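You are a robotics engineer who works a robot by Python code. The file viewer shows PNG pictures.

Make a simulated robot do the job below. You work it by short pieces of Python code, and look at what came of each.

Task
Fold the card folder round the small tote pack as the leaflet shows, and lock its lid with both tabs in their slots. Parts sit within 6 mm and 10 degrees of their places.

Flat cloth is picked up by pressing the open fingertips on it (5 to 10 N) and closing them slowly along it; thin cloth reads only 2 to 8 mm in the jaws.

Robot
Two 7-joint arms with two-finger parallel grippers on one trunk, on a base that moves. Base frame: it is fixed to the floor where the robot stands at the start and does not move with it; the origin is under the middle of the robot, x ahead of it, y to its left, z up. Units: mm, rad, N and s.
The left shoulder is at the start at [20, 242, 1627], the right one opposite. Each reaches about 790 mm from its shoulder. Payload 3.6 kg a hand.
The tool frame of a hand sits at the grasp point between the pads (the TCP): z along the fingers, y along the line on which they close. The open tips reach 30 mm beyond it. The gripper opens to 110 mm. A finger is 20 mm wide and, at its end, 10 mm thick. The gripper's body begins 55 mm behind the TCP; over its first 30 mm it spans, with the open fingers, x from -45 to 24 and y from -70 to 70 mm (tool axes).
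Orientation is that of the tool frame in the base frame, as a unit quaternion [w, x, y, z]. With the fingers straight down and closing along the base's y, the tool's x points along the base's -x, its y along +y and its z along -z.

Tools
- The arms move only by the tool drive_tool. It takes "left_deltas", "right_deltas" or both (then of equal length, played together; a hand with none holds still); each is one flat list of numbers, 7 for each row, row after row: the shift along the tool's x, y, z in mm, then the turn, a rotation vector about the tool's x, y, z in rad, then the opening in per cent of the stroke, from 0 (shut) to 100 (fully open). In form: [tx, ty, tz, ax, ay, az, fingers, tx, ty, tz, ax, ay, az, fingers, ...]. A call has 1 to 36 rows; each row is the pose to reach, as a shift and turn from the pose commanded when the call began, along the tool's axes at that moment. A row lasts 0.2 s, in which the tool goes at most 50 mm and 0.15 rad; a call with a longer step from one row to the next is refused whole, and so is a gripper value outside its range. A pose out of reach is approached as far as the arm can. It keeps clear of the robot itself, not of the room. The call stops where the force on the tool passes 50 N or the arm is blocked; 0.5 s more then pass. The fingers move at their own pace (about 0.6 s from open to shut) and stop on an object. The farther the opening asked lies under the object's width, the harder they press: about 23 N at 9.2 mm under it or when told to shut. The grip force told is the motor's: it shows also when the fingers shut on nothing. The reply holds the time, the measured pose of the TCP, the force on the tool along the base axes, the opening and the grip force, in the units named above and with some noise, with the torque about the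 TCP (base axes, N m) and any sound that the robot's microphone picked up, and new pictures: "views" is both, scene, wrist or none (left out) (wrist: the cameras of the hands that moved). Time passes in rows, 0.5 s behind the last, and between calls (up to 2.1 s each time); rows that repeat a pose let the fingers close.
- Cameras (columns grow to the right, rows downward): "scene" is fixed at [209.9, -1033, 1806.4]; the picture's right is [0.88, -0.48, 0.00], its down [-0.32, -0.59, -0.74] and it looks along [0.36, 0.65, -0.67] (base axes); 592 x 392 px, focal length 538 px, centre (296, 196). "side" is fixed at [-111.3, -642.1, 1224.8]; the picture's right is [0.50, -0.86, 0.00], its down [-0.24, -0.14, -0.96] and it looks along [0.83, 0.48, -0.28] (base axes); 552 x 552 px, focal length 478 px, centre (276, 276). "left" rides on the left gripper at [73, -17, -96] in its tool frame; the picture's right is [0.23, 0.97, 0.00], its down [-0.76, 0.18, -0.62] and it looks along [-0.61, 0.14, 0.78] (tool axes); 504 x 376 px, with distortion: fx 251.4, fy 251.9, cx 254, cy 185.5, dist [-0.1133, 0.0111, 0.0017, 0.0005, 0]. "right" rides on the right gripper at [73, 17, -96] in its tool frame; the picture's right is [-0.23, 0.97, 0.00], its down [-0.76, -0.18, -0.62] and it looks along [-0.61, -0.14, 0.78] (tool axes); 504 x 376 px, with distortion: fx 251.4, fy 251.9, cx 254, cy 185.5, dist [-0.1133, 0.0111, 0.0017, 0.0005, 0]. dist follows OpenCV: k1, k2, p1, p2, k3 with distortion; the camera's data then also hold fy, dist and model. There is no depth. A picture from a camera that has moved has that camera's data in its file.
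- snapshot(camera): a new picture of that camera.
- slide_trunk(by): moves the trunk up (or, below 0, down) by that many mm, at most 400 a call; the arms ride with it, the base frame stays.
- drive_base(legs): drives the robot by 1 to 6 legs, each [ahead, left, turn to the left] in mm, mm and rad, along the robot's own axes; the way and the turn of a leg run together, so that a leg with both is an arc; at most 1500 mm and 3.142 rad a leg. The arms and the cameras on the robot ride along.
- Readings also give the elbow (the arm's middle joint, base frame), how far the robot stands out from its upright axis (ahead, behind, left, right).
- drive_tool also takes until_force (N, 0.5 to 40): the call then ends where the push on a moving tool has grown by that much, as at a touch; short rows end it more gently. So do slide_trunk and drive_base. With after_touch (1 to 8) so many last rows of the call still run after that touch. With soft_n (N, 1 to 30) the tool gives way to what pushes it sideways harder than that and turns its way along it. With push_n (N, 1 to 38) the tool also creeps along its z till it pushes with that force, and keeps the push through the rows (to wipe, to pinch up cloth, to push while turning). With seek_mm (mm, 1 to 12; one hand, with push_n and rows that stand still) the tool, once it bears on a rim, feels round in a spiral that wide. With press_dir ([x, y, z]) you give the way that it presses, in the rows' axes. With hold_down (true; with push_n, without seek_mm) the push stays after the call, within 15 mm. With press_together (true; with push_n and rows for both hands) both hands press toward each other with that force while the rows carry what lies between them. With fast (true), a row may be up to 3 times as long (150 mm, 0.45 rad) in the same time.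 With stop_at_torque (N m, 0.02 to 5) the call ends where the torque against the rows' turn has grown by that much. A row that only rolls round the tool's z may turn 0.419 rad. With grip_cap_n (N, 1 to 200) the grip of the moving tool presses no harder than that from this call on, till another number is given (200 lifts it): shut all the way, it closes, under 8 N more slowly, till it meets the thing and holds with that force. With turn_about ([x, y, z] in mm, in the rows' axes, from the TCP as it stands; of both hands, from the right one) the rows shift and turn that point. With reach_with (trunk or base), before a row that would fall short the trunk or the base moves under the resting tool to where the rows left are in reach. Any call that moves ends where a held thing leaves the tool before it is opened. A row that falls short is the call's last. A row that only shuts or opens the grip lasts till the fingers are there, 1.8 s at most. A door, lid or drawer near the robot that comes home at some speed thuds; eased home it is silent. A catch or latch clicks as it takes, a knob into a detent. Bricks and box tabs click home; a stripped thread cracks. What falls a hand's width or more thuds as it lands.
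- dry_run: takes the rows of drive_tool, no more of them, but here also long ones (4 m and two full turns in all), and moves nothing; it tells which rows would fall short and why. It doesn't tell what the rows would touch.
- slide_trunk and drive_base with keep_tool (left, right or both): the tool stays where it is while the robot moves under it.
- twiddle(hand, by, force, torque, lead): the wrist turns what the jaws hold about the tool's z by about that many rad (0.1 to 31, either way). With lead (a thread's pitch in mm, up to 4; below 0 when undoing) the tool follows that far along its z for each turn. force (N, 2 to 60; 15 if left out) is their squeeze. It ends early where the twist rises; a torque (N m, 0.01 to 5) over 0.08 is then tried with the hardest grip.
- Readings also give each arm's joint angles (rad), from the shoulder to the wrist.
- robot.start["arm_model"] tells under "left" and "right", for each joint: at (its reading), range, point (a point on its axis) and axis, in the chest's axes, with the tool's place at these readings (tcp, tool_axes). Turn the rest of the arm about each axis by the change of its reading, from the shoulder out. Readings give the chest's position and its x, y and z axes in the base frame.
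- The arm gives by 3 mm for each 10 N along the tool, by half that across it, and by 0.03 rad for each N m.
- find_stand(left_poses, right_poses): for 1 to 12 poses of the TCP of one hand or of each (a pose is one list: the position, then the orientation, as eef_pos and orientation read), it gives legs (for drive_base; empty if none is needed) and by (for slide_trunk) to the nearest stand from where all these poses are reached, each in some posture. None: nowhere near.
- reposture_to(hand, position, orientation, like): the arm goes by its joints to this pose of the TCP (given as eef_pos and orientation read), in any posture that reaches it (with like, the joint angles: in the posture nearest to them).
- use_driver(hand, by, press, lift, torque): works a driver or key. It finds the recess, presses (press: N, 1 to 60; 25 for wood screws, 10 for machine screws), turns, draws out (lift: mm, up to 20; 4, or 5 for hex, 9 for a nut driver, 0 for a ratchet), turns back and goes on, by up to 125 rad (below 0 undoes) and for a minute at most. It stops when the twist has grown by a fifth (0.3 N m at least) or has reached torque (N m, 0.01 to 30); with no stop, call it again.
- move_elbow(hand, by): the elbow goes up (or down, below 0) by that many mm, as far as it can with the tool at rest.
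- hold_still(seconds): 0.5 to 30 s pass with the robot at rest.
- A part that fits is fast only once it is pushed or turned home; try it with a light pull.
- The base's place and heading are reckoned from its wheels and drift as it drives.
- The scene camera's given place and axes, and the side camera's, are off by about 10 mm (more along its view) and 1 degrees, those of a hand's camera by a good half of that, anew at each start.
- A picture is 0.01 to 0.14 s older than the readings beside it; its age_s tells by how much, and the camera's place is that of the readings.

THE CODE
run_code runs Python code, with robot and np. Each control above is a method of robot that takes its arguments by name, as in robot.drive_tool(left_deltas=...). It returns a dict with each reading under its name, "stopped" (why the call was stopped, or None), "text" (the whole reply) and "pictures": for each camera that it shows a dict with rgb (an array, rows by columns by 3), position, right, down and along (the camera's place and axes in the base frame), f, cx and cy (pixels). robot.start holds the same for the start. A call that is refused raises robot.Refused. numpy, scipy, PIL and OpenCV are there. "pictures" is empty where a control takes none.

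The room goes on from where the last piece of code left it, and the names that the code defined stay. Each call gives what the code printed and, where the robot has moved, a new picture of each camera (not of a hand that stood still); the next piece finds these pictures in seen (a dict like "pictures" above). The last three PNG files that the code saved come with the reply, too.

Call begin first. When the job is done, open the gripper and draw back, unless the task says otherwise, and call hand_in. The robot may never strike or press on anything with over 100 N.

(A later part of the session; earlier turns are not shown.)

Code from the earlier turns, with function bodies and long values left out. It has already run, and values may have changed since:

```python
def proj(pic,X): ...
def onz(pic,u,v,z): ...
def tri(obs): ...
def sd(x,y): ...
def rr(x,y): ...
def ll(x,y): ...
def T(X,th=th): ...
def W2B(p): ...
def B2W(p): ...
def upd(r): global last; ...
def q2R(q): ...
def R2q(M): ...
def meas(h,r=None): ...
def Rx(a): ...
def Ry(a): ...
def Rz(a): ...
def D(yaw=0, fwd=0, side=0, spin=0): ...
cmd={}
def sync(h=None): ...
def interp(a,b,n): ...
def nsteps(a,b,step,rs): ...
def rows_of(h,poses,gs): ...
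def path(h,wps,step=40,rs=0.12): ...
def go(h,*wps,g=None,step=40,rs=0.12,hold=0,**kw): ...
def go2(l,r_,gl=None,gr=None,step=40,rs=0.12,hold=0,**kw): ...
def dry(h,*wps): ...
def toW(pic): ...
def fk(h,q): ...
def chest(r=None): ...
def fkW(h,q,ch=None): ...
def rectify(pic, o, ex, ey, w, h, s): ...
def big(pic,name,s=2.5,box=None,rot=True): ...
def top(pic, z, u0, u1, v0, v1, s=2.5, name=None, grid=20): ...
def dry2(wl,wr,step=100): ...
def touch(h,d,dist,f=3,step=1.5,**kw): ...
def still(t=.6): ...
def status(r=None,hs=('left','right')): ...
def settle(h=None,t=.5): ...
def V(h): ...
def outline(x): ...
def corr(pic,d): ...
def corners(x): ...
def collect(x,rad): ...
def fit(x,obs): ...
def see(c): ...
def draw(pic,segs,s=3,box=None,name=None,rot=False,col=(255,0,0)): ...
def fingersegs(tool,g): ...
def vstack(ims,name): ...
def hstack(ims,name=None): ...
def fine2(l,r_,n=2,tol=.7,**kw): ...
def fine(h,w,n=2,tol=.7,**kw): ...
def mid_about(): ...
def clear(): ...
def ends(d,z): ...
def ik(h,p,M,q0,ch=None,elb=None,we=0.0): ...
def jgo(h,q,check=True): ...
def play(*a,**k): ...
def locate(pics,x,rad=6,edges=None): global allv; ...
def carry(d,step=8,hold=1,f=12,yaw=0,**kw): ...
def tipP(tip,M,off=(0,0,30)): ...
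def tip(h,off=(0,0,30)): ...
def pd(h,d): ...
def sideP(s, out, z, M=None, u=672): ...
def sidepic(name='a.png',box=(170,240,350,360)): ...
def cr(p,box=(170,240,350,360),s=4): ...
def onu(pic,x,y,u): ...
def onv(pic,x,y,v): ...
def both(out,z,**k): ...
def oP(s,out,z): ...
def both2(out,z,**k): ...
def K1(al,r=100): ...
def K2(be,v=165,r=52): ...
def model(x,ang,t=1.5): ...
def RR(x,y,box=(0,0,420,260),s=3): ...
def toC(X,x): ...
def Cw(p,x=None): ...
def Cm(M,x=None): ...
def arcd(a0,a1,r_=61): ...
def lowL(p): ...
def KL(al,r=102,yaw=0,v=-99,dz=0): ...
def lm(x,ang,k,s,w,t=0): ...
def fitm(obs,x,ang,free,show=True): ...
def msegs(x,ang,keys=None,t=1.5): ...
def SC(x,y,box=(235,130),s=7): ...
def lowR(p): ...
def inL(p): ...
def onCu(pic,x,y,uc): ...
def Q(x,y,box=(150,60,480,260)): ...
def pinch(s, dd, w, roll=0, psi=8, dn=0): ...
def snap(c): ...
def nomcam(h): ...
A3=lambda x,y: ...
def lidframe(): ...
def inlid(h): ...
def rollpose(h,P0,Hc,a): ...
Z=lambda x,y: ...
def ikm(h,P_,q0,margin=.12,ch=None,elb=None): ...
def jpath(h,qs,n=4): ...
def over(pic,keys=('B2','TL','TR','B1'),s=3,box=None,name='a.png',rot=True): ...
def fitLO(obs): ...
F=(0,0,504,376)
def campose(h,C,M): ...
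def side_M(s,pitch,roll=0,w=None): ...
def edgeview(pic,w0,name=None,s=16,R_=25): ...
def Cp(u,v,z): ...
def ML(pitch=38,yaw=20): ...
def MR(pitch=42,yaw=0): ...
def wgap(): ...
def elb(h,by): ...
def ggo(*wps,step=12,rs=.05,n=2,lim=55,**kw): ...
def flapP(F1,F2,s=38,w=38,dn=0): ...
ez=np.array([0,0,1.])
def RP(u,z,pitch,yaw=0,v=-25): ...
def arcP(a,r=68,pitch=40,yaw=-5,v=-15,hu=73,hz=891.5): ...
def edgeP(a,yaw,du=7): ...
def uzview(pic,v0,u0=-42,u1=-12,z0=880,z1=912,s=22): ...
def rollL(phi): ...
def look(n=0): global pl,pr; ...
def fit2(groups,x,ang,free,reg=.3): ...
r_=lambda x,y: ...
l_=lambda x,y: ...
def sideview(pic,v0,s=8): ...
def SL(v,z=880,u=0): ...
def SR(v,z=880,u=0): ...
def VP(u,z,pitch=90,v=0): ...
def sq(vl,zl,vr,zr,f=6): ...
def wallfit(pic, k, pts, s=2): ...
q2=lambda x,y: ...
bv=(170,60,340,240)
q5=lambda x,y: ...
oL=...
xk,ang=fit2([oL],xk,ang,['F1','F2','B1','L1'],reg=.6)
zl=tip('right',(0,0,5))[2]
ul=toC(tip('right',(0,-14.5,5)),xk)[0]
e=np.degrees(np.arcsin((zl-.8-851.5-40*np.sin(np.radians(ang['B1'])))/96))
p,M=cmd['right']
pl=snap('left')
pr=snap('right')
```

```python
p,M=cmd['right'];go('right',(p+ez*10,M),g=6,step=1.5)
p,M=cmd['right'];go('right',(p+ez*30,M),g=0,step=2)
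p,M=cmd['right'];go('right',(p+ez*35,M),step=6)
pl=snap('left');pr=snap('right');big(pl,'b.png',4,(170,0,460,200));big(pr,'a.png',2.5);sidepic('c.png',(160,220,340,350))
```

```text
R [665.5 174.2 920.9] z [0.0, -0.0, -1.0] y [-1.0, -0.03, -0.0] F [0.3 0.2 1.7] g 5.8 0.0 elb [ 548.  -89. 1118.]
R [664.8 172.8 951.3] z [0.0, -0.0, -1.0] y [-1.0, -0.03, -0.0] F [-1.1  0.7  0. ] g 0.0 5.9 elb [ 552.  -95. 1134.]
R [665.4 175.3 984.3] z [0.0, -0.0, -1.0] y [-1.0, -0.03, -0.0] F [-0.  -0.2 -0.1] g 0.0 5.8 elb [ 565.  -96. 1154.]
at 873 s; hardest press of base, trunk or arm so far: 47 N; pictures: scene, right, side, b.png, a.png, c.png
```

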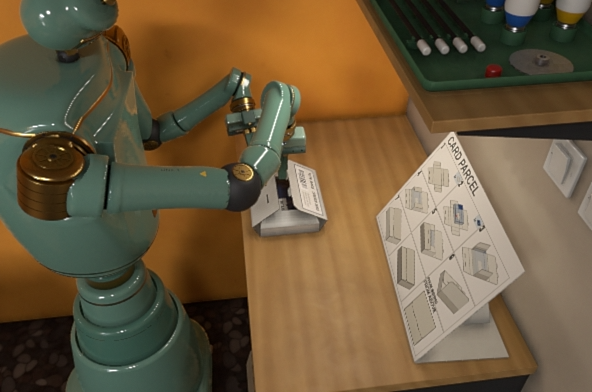

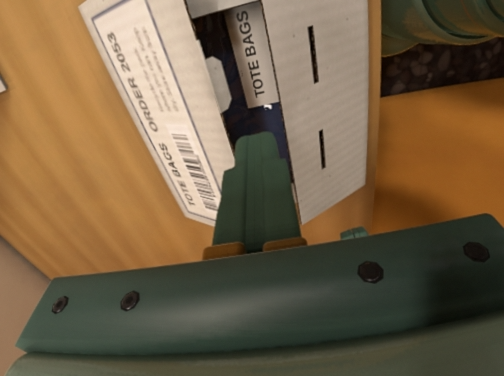

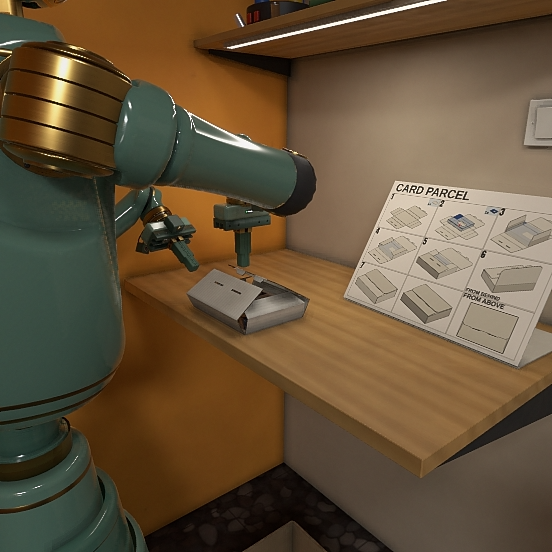

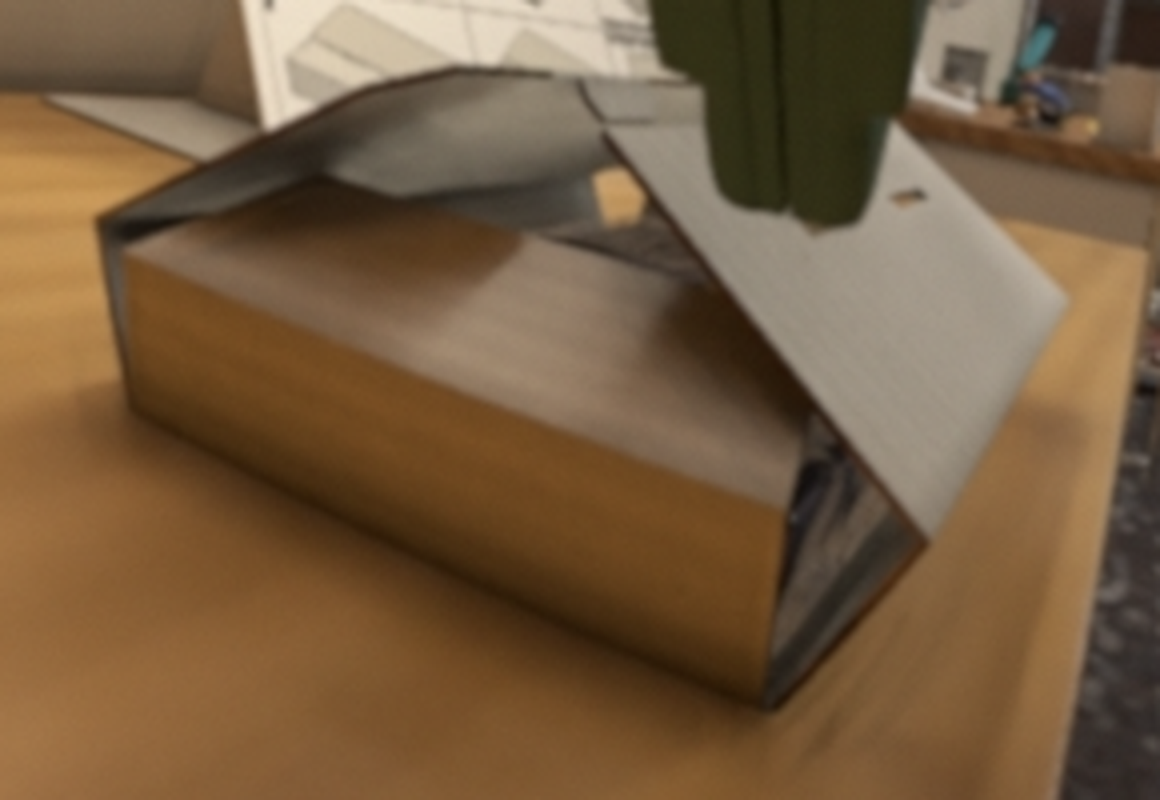

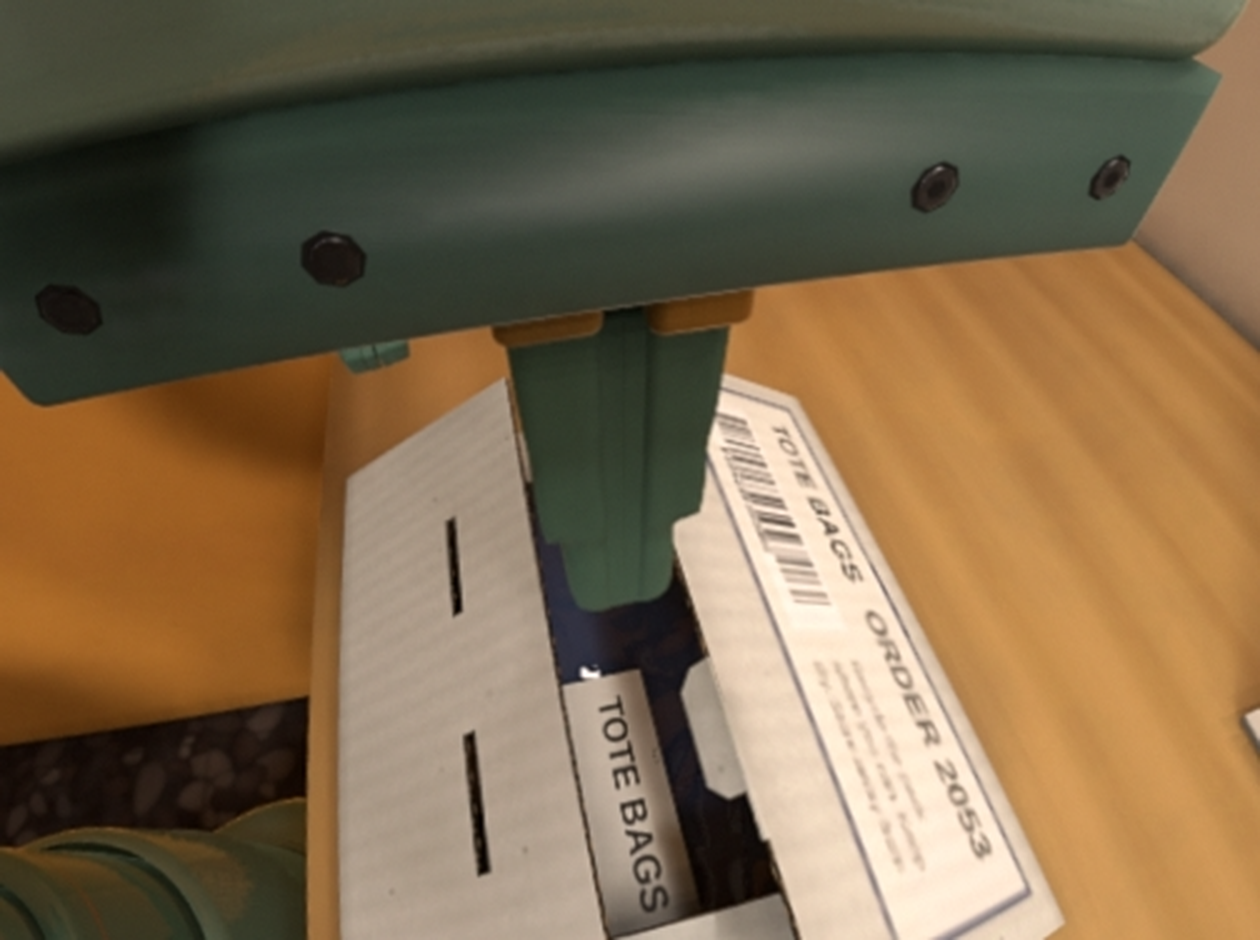

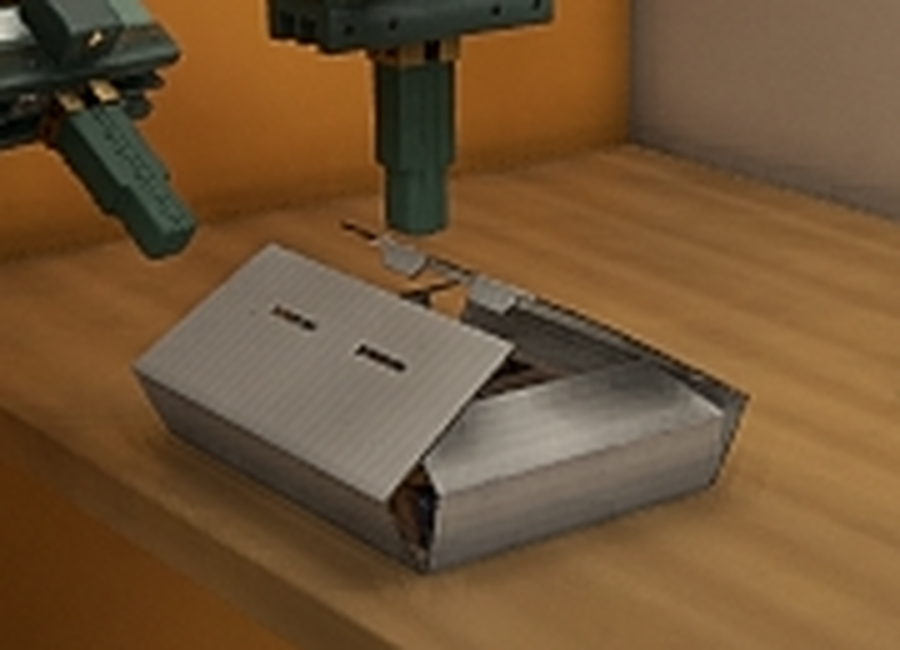

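```python
q4=lambda x,y:RR(x,y,(170,0,460,200),4)
oL=[(pl,*q4(931,542),'F2',0,99,.75),(pl,*q4(1070,298),'F2',0,-99,.75),(pl,*q4(603,129),'F2',81.5,91.7,.75),(pl,*q4(770,712),'F1',0,99,.75),(pl,*q4(130,407),'B1',0,99,.75),(pl,*q4(96,217),'B2',0,99,.75),(pl,*q4(352,91),'B2',83.6,99,.75),(pl,*q4(452,67),'B2',96,86.6,.75),(pl,*q4(785,513),'L1',35.6,-72.5,.75),(pl,*q4(124,249),'L1',35.6,72.5,.75),(pl,*q4(330,176),'L2',42,62.3,.75)]
oR=[(pr,*q5(506,378),'F2',81.5,91.7,.75),(pr,*q5(347,478),'F2',0,99,.75),(pr,*q5(796,397),'B2',0,99,.75),(pr,*q5(1064,922),'B2',0,-99,.75),(pr,*q5(455,566),'F2',52.5,33.5,.75),(pr,*q5(477,801),'F2',52.5,-33.5,.75),(pr,*q5(770,840),'B2',96,-48.5,.75)]
ang.update(B2=90,F2=88,B1=62,F1=62)
xk,ang=fit2([oL,oR],xk,ang,['F1','F2','B1','B2','L1','L2'],reg=.6)
print('flap edge',toC(lm(xk,ang,'F2',81.5,0),xk),'lid edge',toC(lm(xk,ang,'B2',96,0),xk),'tab tip',toC(lm(xk,dict(ang,T=90),'T',11,0),xk))
```

```text
[673.1 172.5   1. ] {'F1': (63.0, 0.6), 'F2': (82.9, 0.6), 'B1': (58.9, 0.8), 'B2': (90.6, 0.9), 'L1': (81.2, 0.8), 'L2': (78.6, 1.3)} [[-0.4  1.2  0.7 -0.3 -0.3 -0.2]
 [ 0.4 -1.2 -0.5  3.2  0.3  0.2]] res [ 1.3  0.5 -0.6  0.5 -0.2  0.3 -0.4 -0.7  0.2  0.4  1.5 -0.4 -1.6 -0.  -0.8 -0.8  0.3  0.3 -0.8 -0.1  1.2 -0.2  0.1  1.1  1.1  1.1 -3.9 -0.2  0.9 -3.1  0.1
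 -2.2 -1.4 -7.6  2.1  9.8]
flap edge [-24.2   0.  931.5] lid edge [ 12.2  -0.  934.5] tab tip [  6.6  -0.  925. ]
at 873 s; hardest press of base, trunk or arm so far: 47 N; pictures: none, as the robot has not moved
```

```python
eu=Rz(xk[2])@np.array([1.,0,0]);ev=Rz(xk[2])@np.array([0,1.,0])
MVL=ML(36,15)@Rz(35);gL=30;padL=(10,gL*.55+.3,30)
def VL(F1,el,dz=0,s=26): return tipP(lm(xk,dict(ang,F1=F1,F2=180-F1-el),'F2',s,35,.75)+ez*(dz-3.5),MVL,padL)
MVR=MR(36,-14)@Rz(35);gR=45;padR=(10,-gR*.55,30)
def VR(B1,du=0,dz=0): return tipP(lm(xk,dict(ang,B1=B1),'B1',40,-15)+eu*(3.2+du)+ez*(dz-10),MVR,padR)
for nm,P in(('start',VR(59,8)),('end',VR(90))):
    p,M=P;print(nm,'front pad',toC(p+M@np.array([10,gR*.55,30]),xk).round(),'cam',toC(p+M@np.array([73,17,-96]),xk).round(),'body low',[toC(p+M@np.array([x,-70,-55]),xk).round() for x in(24,-45)])
wr=[VP(0,985,90),VP(50,990,60,-15),VR(59,10,55)]
r=dry('right',*wr,VR(59,10),VR(90),VR(90,0,-15))
if 'every row' in r['text']: go('right',*wr,g=gR,step=15,rs=.08);clear()
dry('left',VL(63,34,30),VL(63,34,5),VL(87,0))
```

```text
start front pad [ 71.  11. 899.] cam [   9. -113.  927.] body low [array([ 112., -110.,  895.]), array([159., -87., 941.])]
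end front pad [ 42.  11. 904.] cam [ -19. -113.  933.] body low [array([  84., -110.,  901.]), array([130., -87., 947.])]
every row is in reach
R [766.  152.6 968.8] z [0.18, 0.79, -0.59] y [-0.72, 0.51, 0.46] F [-0.3 -0.2 -0.4] g 50.0 0.2 elb [ 510. -179. 1048.]
left elbow rel [  62.  328. -302.] dist 334 | right elbow rel [ 262. -266. -196.] dist 373 | base [216.  89.] wall gap 62
every row is in reach
at 878 s; hardest press of base, trunk or arm so far: 47 N; pictures: scene, right, side
```

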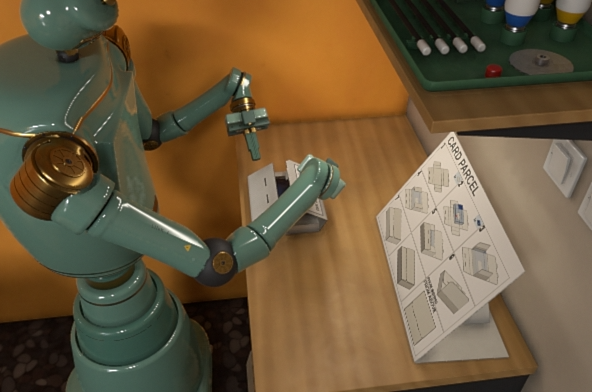

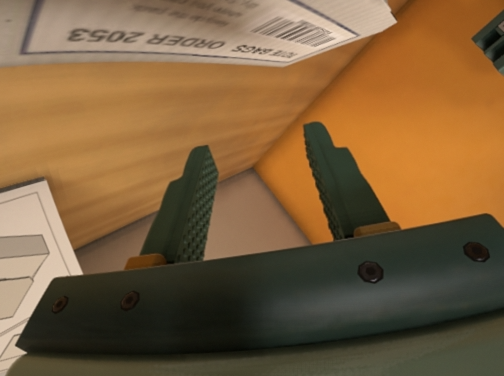

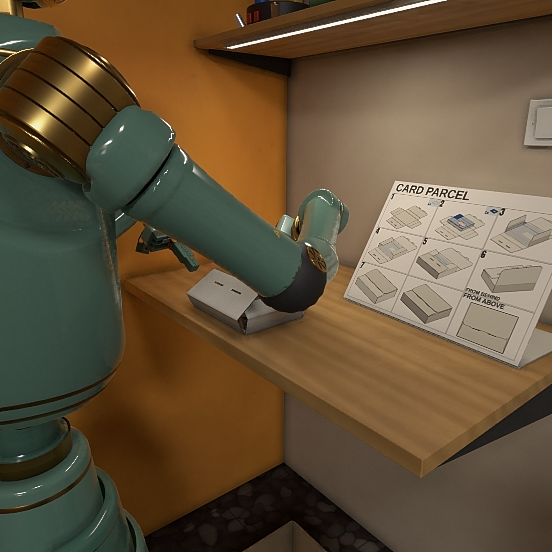

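```python
def VL(F1,el,dz=0,s=26): return tipP(lm(xk,dict(ang,F1=F1,F2=180-F1-el),'F2',s,12,.75)+ez*(dz-3.5),MVL,padL)
def VR(B1,du=0,dz=0): return tipP(lm(xk,dict(ang,B1=B1),'B1',40,-42)+eu*(3.2+du)+ez*(dz-10),MVR,padR)
go('right',VR(59,10,55),VR(59,10,22),step=10)
p,M=cmd['left'];ggo((p+ez*12,M),VL(63,34,45),VL(63,34,12),step=10,rs=.06,lim=45,gl=gL,until_force=3);fine('left',VL(63,34,12));clear()
pl=snap('left');pr=snap('right');over(pl,('F1','F2'),2.5,name='b.png');over(pr,('B1','B2','F2'),2.5,name='a.png')
```

```text
R [765.6 125.5 934.8] z [0.18, 0.79, -0.59] y [-0.72, 0.51, 0.46] F [ 0.8 -0.4  0.1] g 50.0 0.0 elb [ 497. -191. 1036.]
[312. 426. 946.] 61; [308. 412. 944.] 78; [306. 388. 935.] 96; [299. 366. 931.] 114; [294. 343. 928.] 132; [289. 319. 930.] 149; [279. 304. 927.] 159; [269. 312. 932.] 161; [269. 305. 929.] 161; 
L [577.7 201.  923.4] z [0.22, -0.78, -0.59] y [0.88, -0.1, 0.46] F [-0.2 -0.3  0.8] g 33.1 0.0 elb [269. 305. 929.]
L [577.2 202.7 926. ] z [0.22, -0.78, -0.59] y [0.88, -0.1, 0.46] F [ 0.1 -0.8  0.2] g 33.1 0.1 elb [266. 312. 929.]
left elbow rel [  18.  225. -315.] dist 225 | right elbow rel [ 246. -282. -210.] dist 374 | base [216.  89.] wall gap 160
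at 892 s; hardest press of base, trunk or arm so far: 47 N; pictures: scene, right, left, side, b.png, a.png
```

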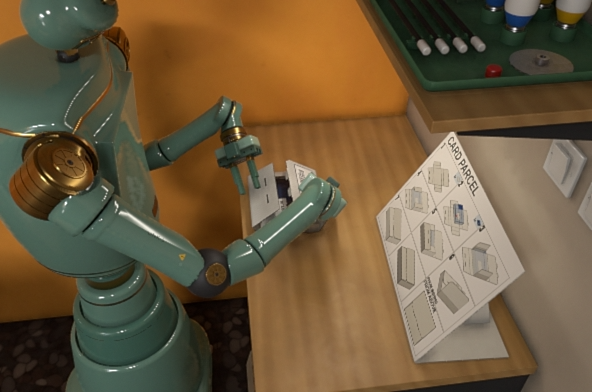

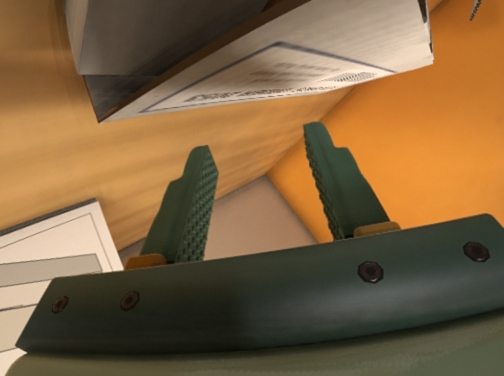

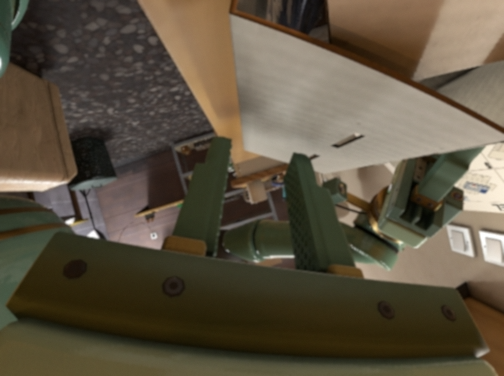

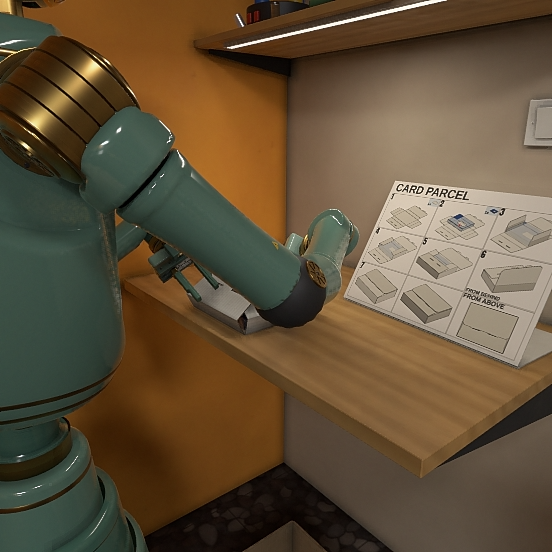

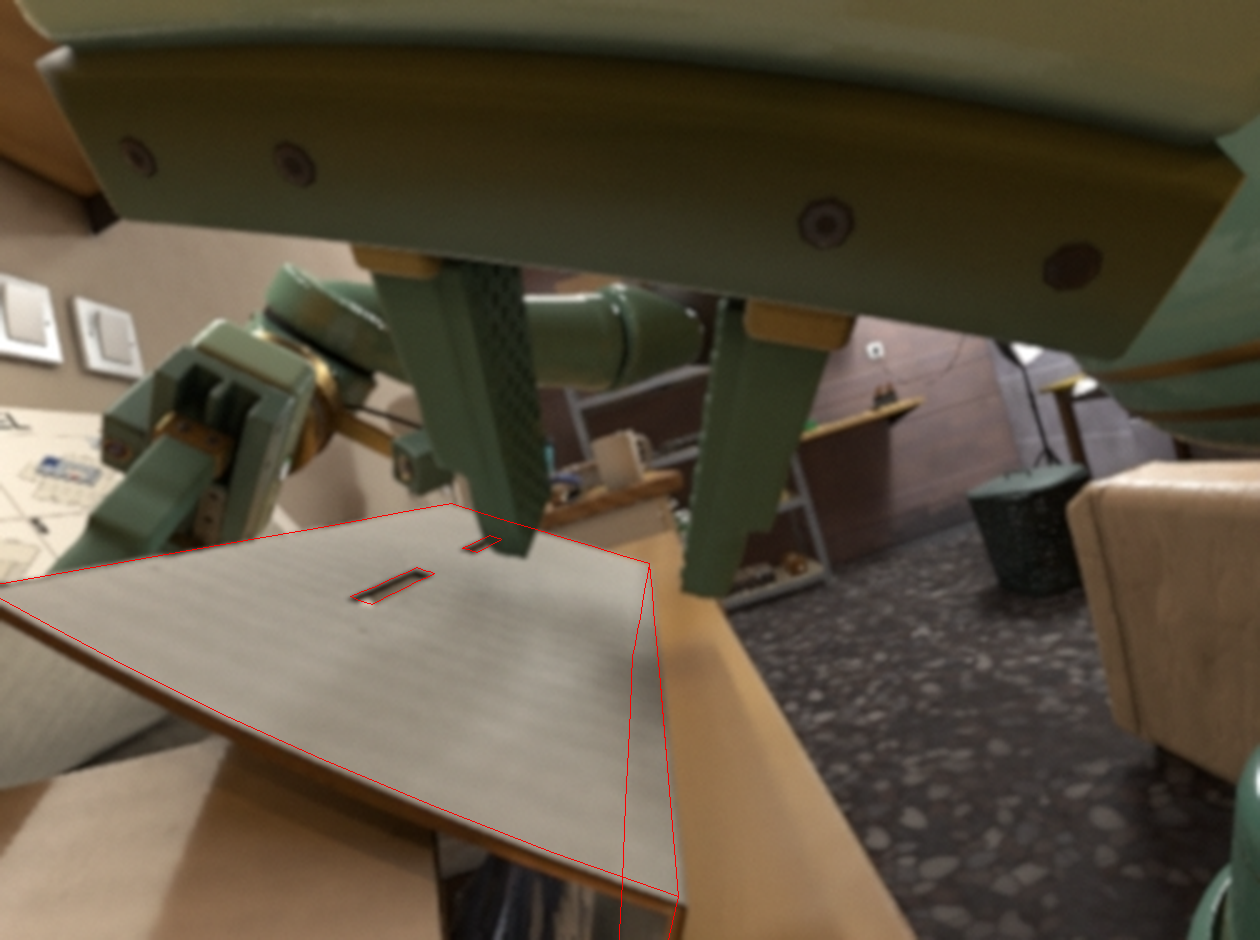

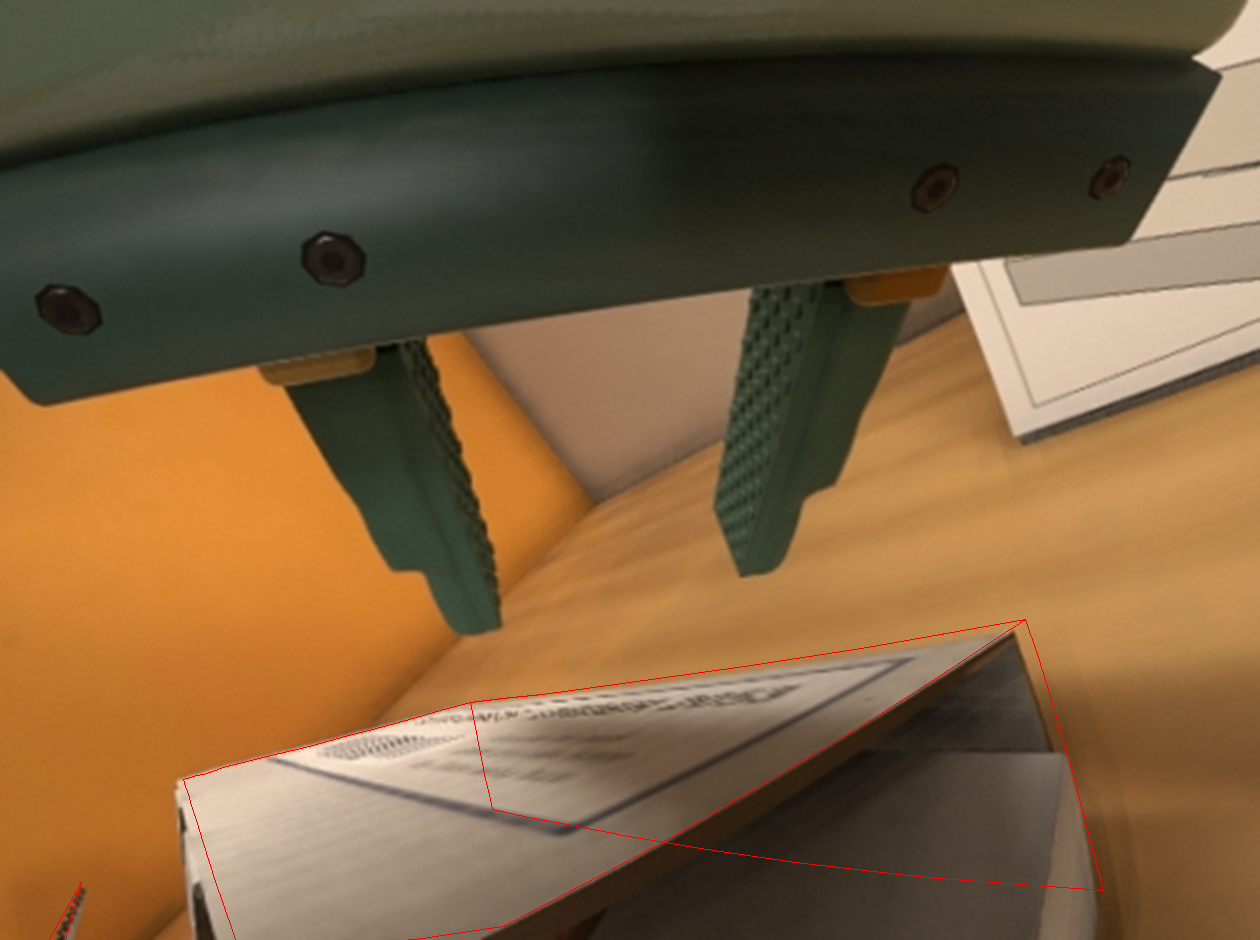

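```python
elb('left',10);clear();fine('left',VL(63,34,12))
ps=[VL(63,34,d) for d in(10,8,6,4,2)]+[VL(63+22*t,34*(1-t),2*(1-t)) for t in np.linspace(.05,1,22)]
r=play(L=ps+[ps[-1]]*3,until_force=12);clear()
pl=snap('left');big(pl,'b.png',2.5);draw(pl,msegs(xk,dict(ang,F1=85,F2=95),['F1','F2','L1'],t=.75),2.5,None,'a.png',True)
```

```text
elbow left 10 None [269. 396. 936.] gap 109
left elbow rel [  20.  309. -308.] dist 309 | right elbow rel [ 251. -279. -212.] dist 375 | base [216.  89.] wall gap 109
L [576.1 202.3 925.8] z [0.23, -0.78, -0.59] y [0.88, -0.1, 0.46] F [-1.  -0.9  0. ] g 33.1 0.2 elb [267. 398. 936.]
L [594.5 201.2 906.9] z [0.23, -0.78, -0.58] y [0.88, -0.09, 0.47] F [-1.  -0.5  5.1] g 33.5 0.6 elb [279. 389. 934.]
left elbow rel [  32.  302. -310.] dist 303 | right elbow rel [ 251. -278. -212.] dist 375 | base [215.  89.] wall gap 119
at 900 s; hardest press of base, trunk or arm so far: 47 N; pictures: scene, left, side, b.png, a.png
```

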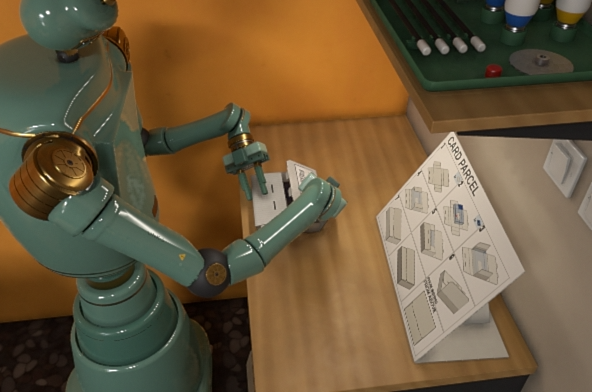

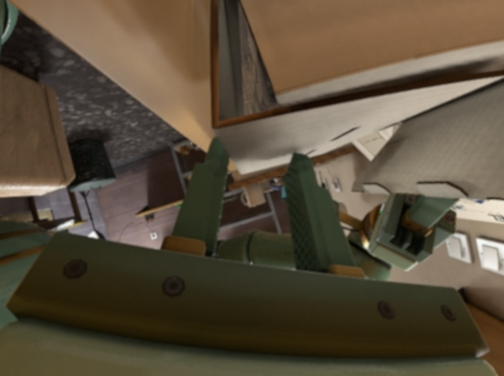

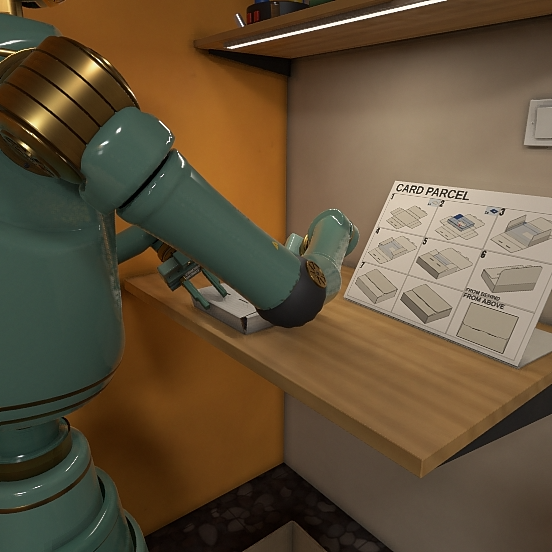

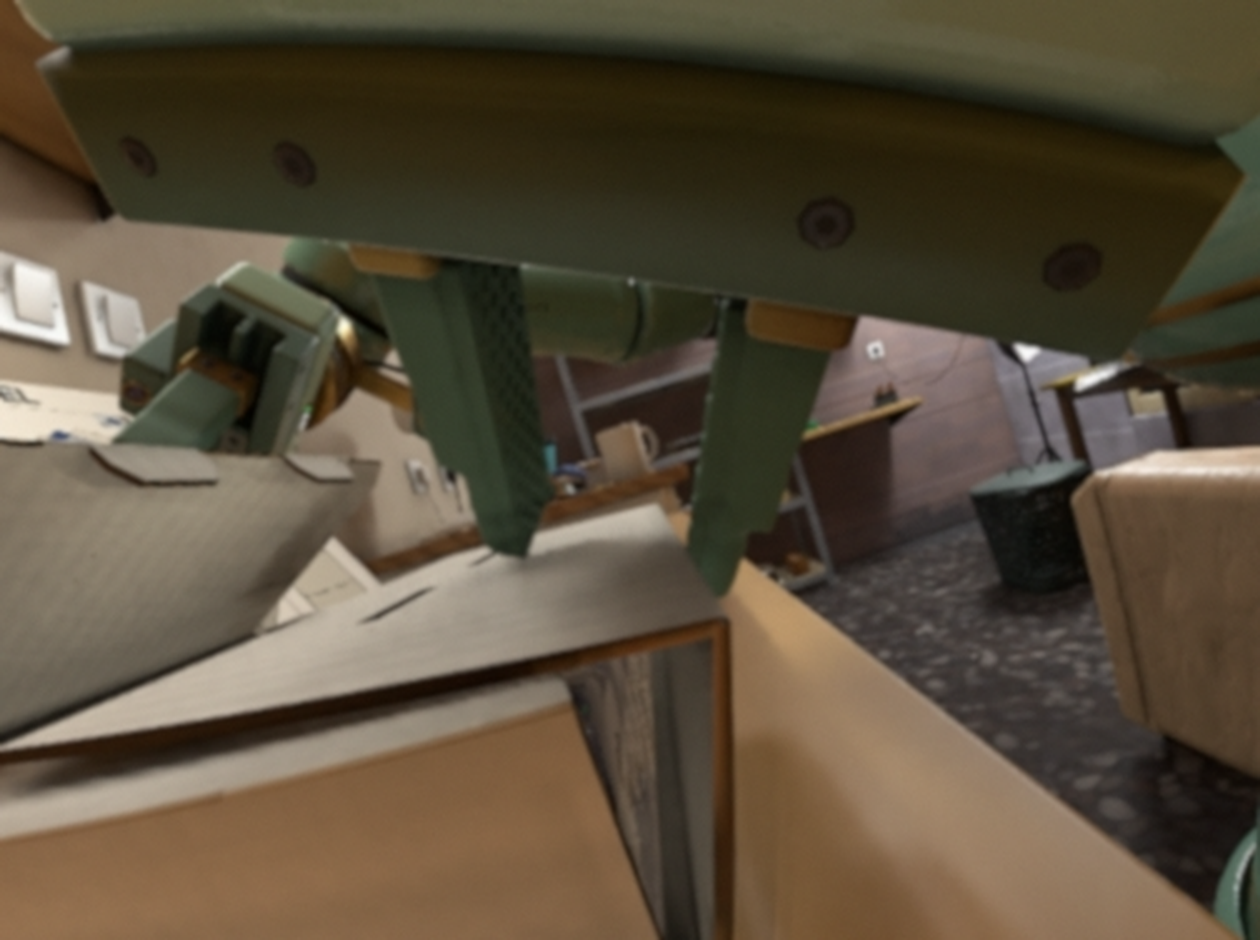

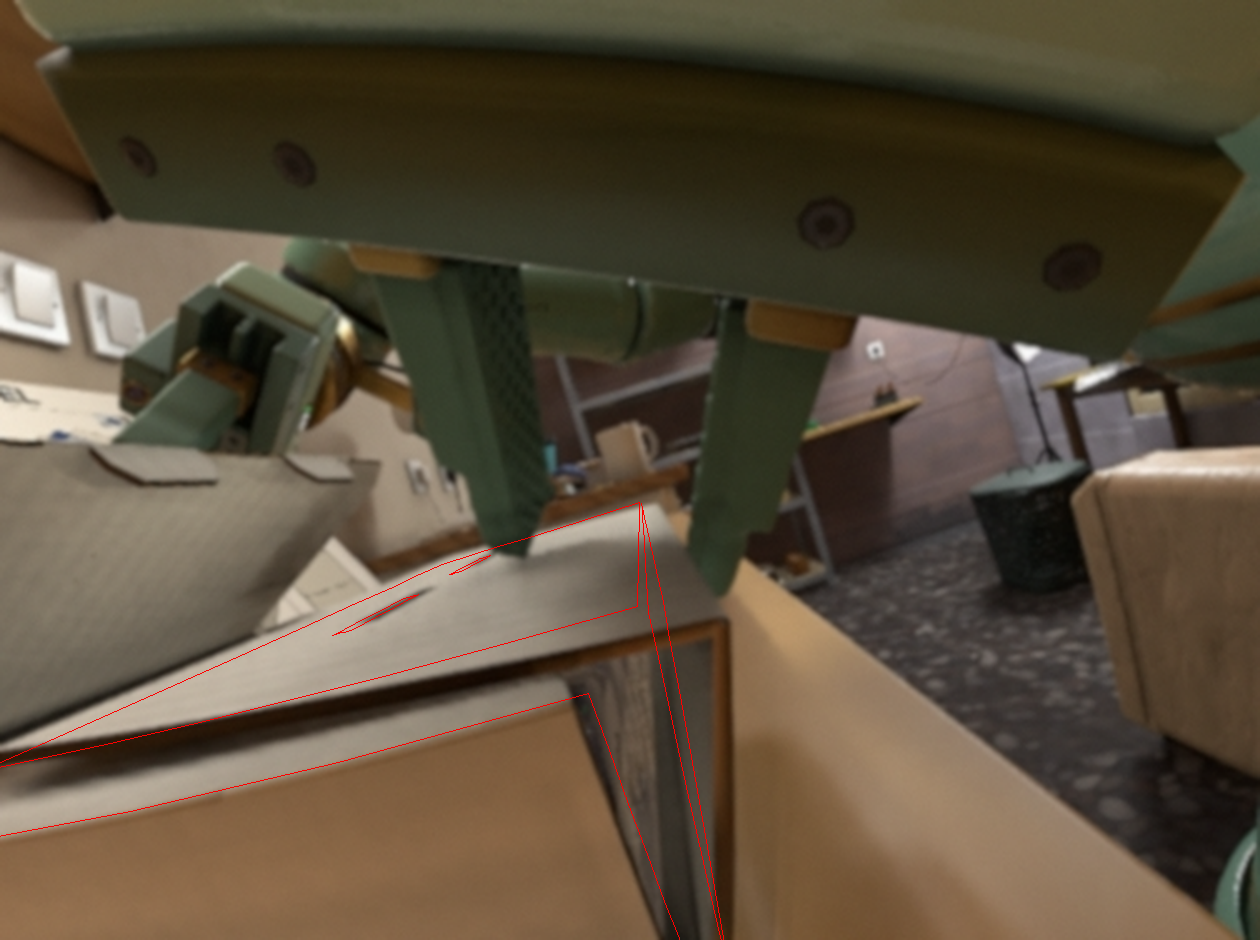

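```python
go('right',VR(59,9,0),step=2.5,until_force=4)
L0=cmd['left'];n=20
Ls=[(L0[0]+eu*9*t+ez*.6*t,L0[1]) for t in np.linspace(.05,1,n)]
Rs=[VR(59,9*(1-t)) for t in np.linspace(.2,1,5)]+[VR(b) for b in np.linspace(60,76,15)]
r=play(L=Ls+[Ls[-1]]*2,Rr=Rs+[Rs[-1]]*2,until_force=8)
pl=snap('left');pr=snap('right');big(pl,'b.png',2.5);big(pr,'a.png',2.5)
```

```text
R [763.  124.1 914.4] z [0.18, 0.79, -0.59] y [-0.72, 0.51, 0.46] F [ 0.3 -0.1  0.4] g 50.0 0.1 elb [ 494. -190. 1028.]
L [604.3 202.6 906.1] z [0.22, -0.78, -0.58] y [0.88, -0.1, 0.47] F [-2.6  0.7  1.7] g 34.0 2.0 elb [284. 388. 938.]
R [743.  124.2 918.1] z [0.18, 0.79, -0.59] y [-0.72, 0.51, 0.46] F [ 0.8 -1.5  2.1] g 50.0 0.3 elb [ 477. -199. 1016.]
at 907 s; hardest press of base, trunk or arm so far: 47 N; pictures: scene, right, left, side, b.png, a.png
```

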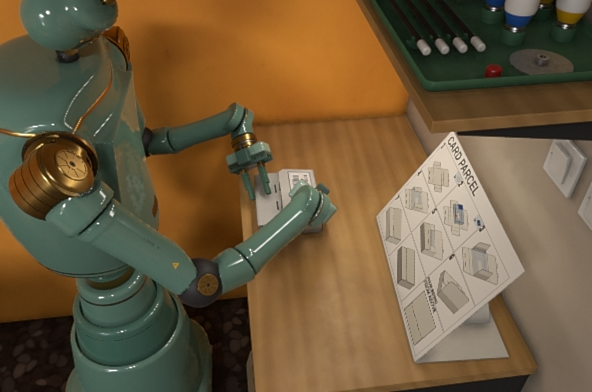

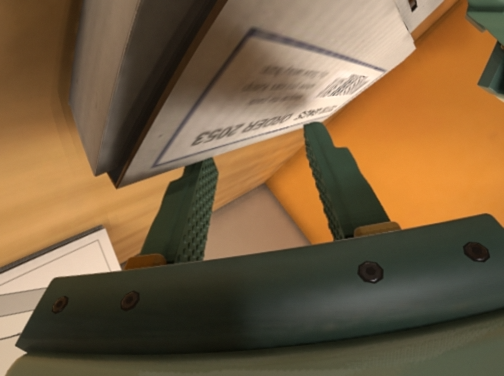

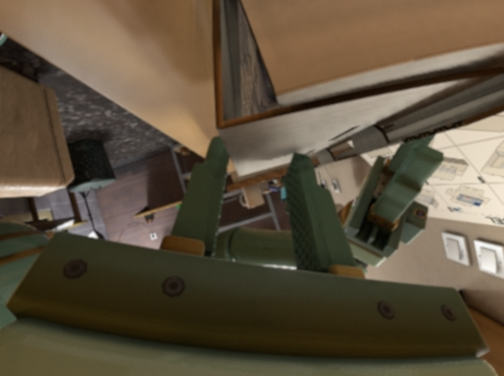

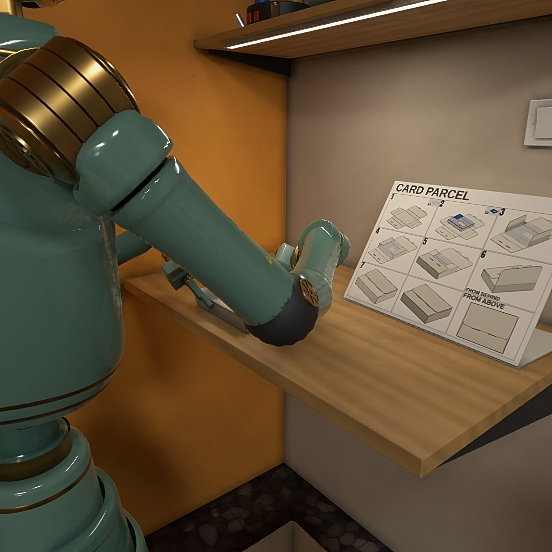

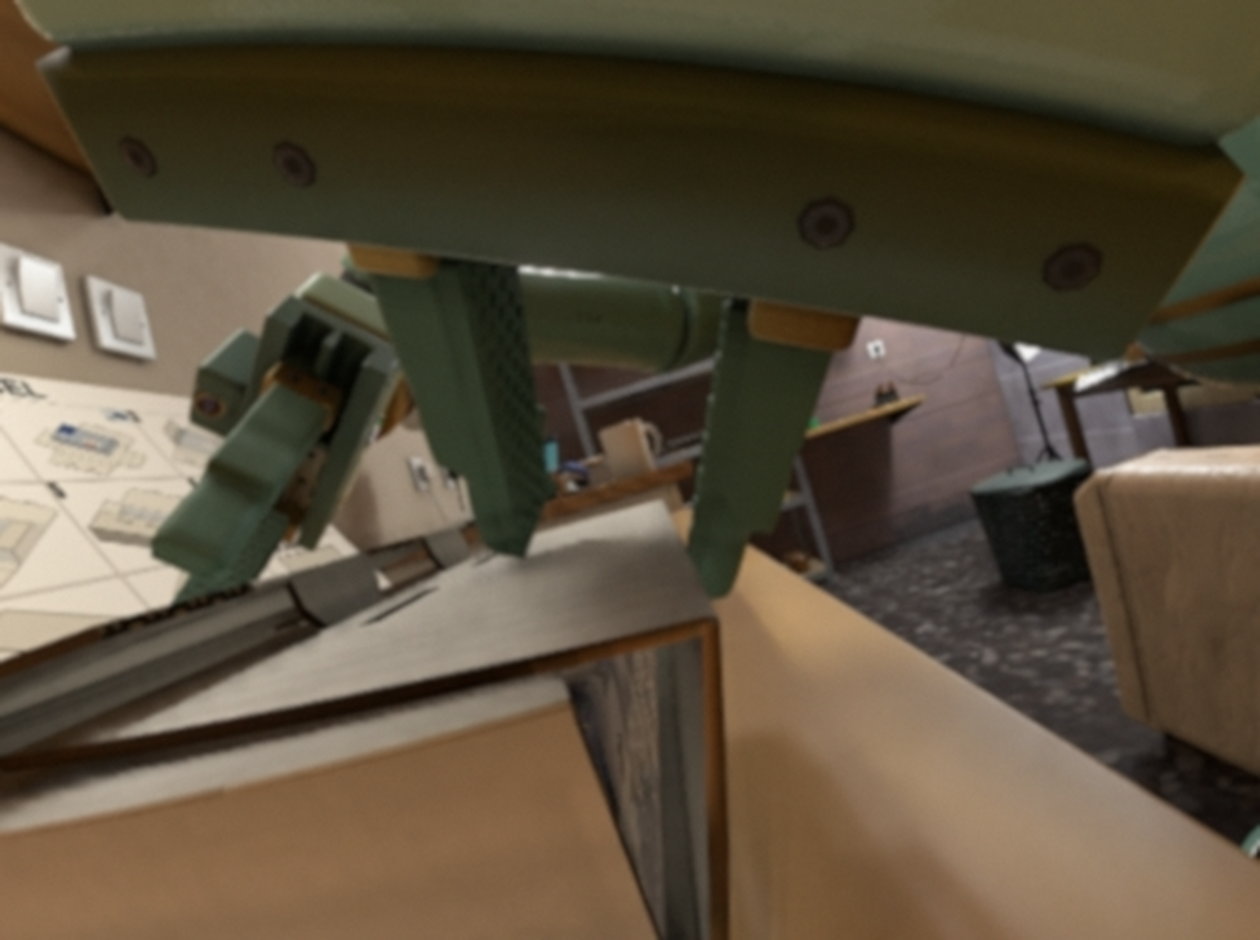

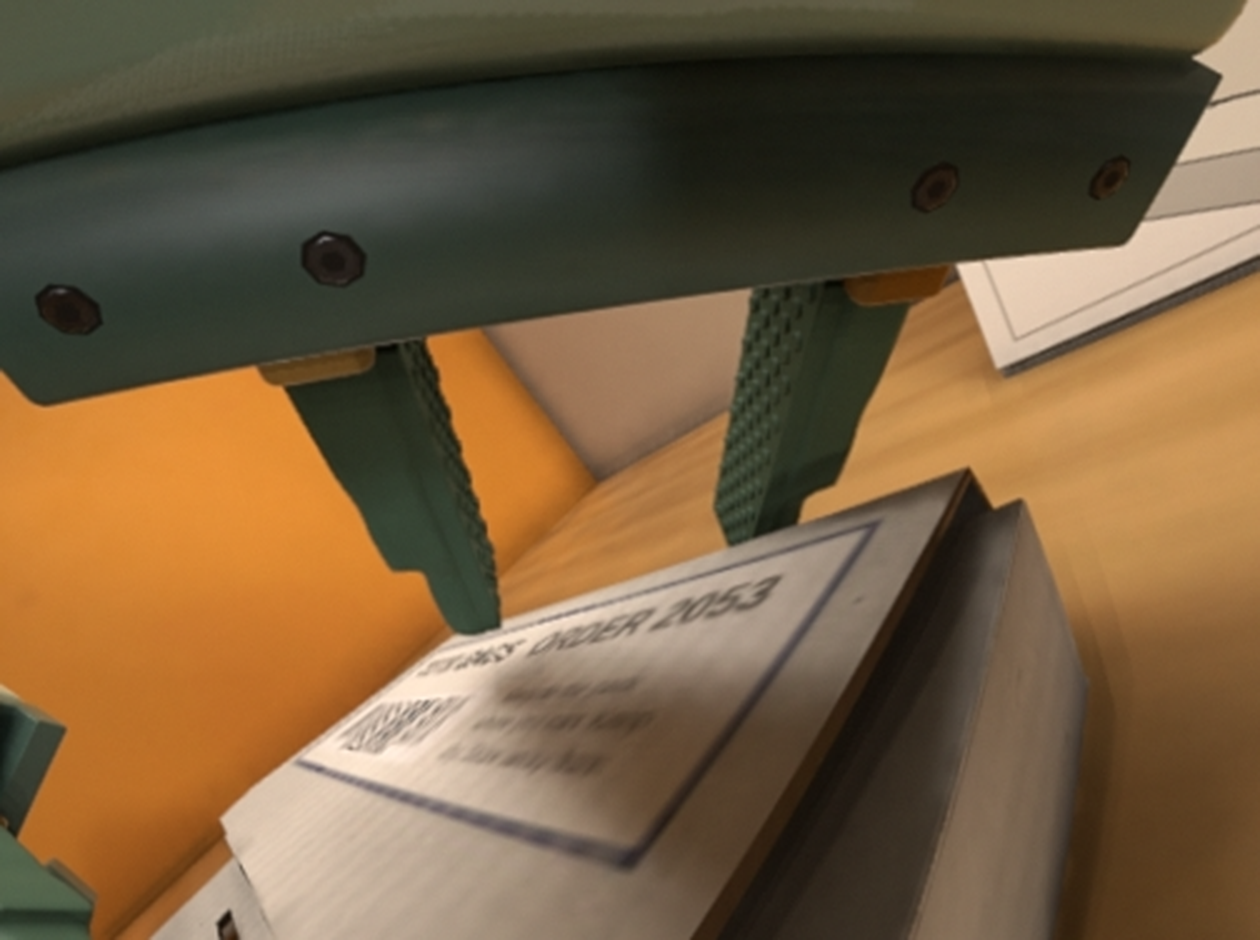

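```python
def look2(u0=-40,u1=0):
    global pl,pr
    pl=snap('left');pr=snap('right');hstack([uzview(pl,49,u0,u1,876,908,17),uzview(pl,-18,u0,u1,876,908,17)]).save('a.png');big(pl,'b.png',4,(200,20,480,200))
L0=cmd['left'];r=go('left',(L0[0]+eu*6+ez*.6,L0[1]),step=.5,hold=3,until_force=8);status(hs=['right'])
look2()
```

```text
L [612.1 202.8 906.4] z [0.22, -0.78, -0.58] y [0.88, -0.09, 0.46] F [-1.9  0.2  1.9] g 34.0 1.3 elb [294. 390. 937.]
R [742.9 124.2 917.6] z [0.18, 0.78, -0.59] y [-0.72, 0.51, 0.46] F [ 1.5 -0.3  0.6] g 49.6 0.1 elb [ 477. -199. 1016.]
at 911 s; hardest press of base, trunk or arm so far: 47 N; pictures: scene, left, side, a.png, b.png
```

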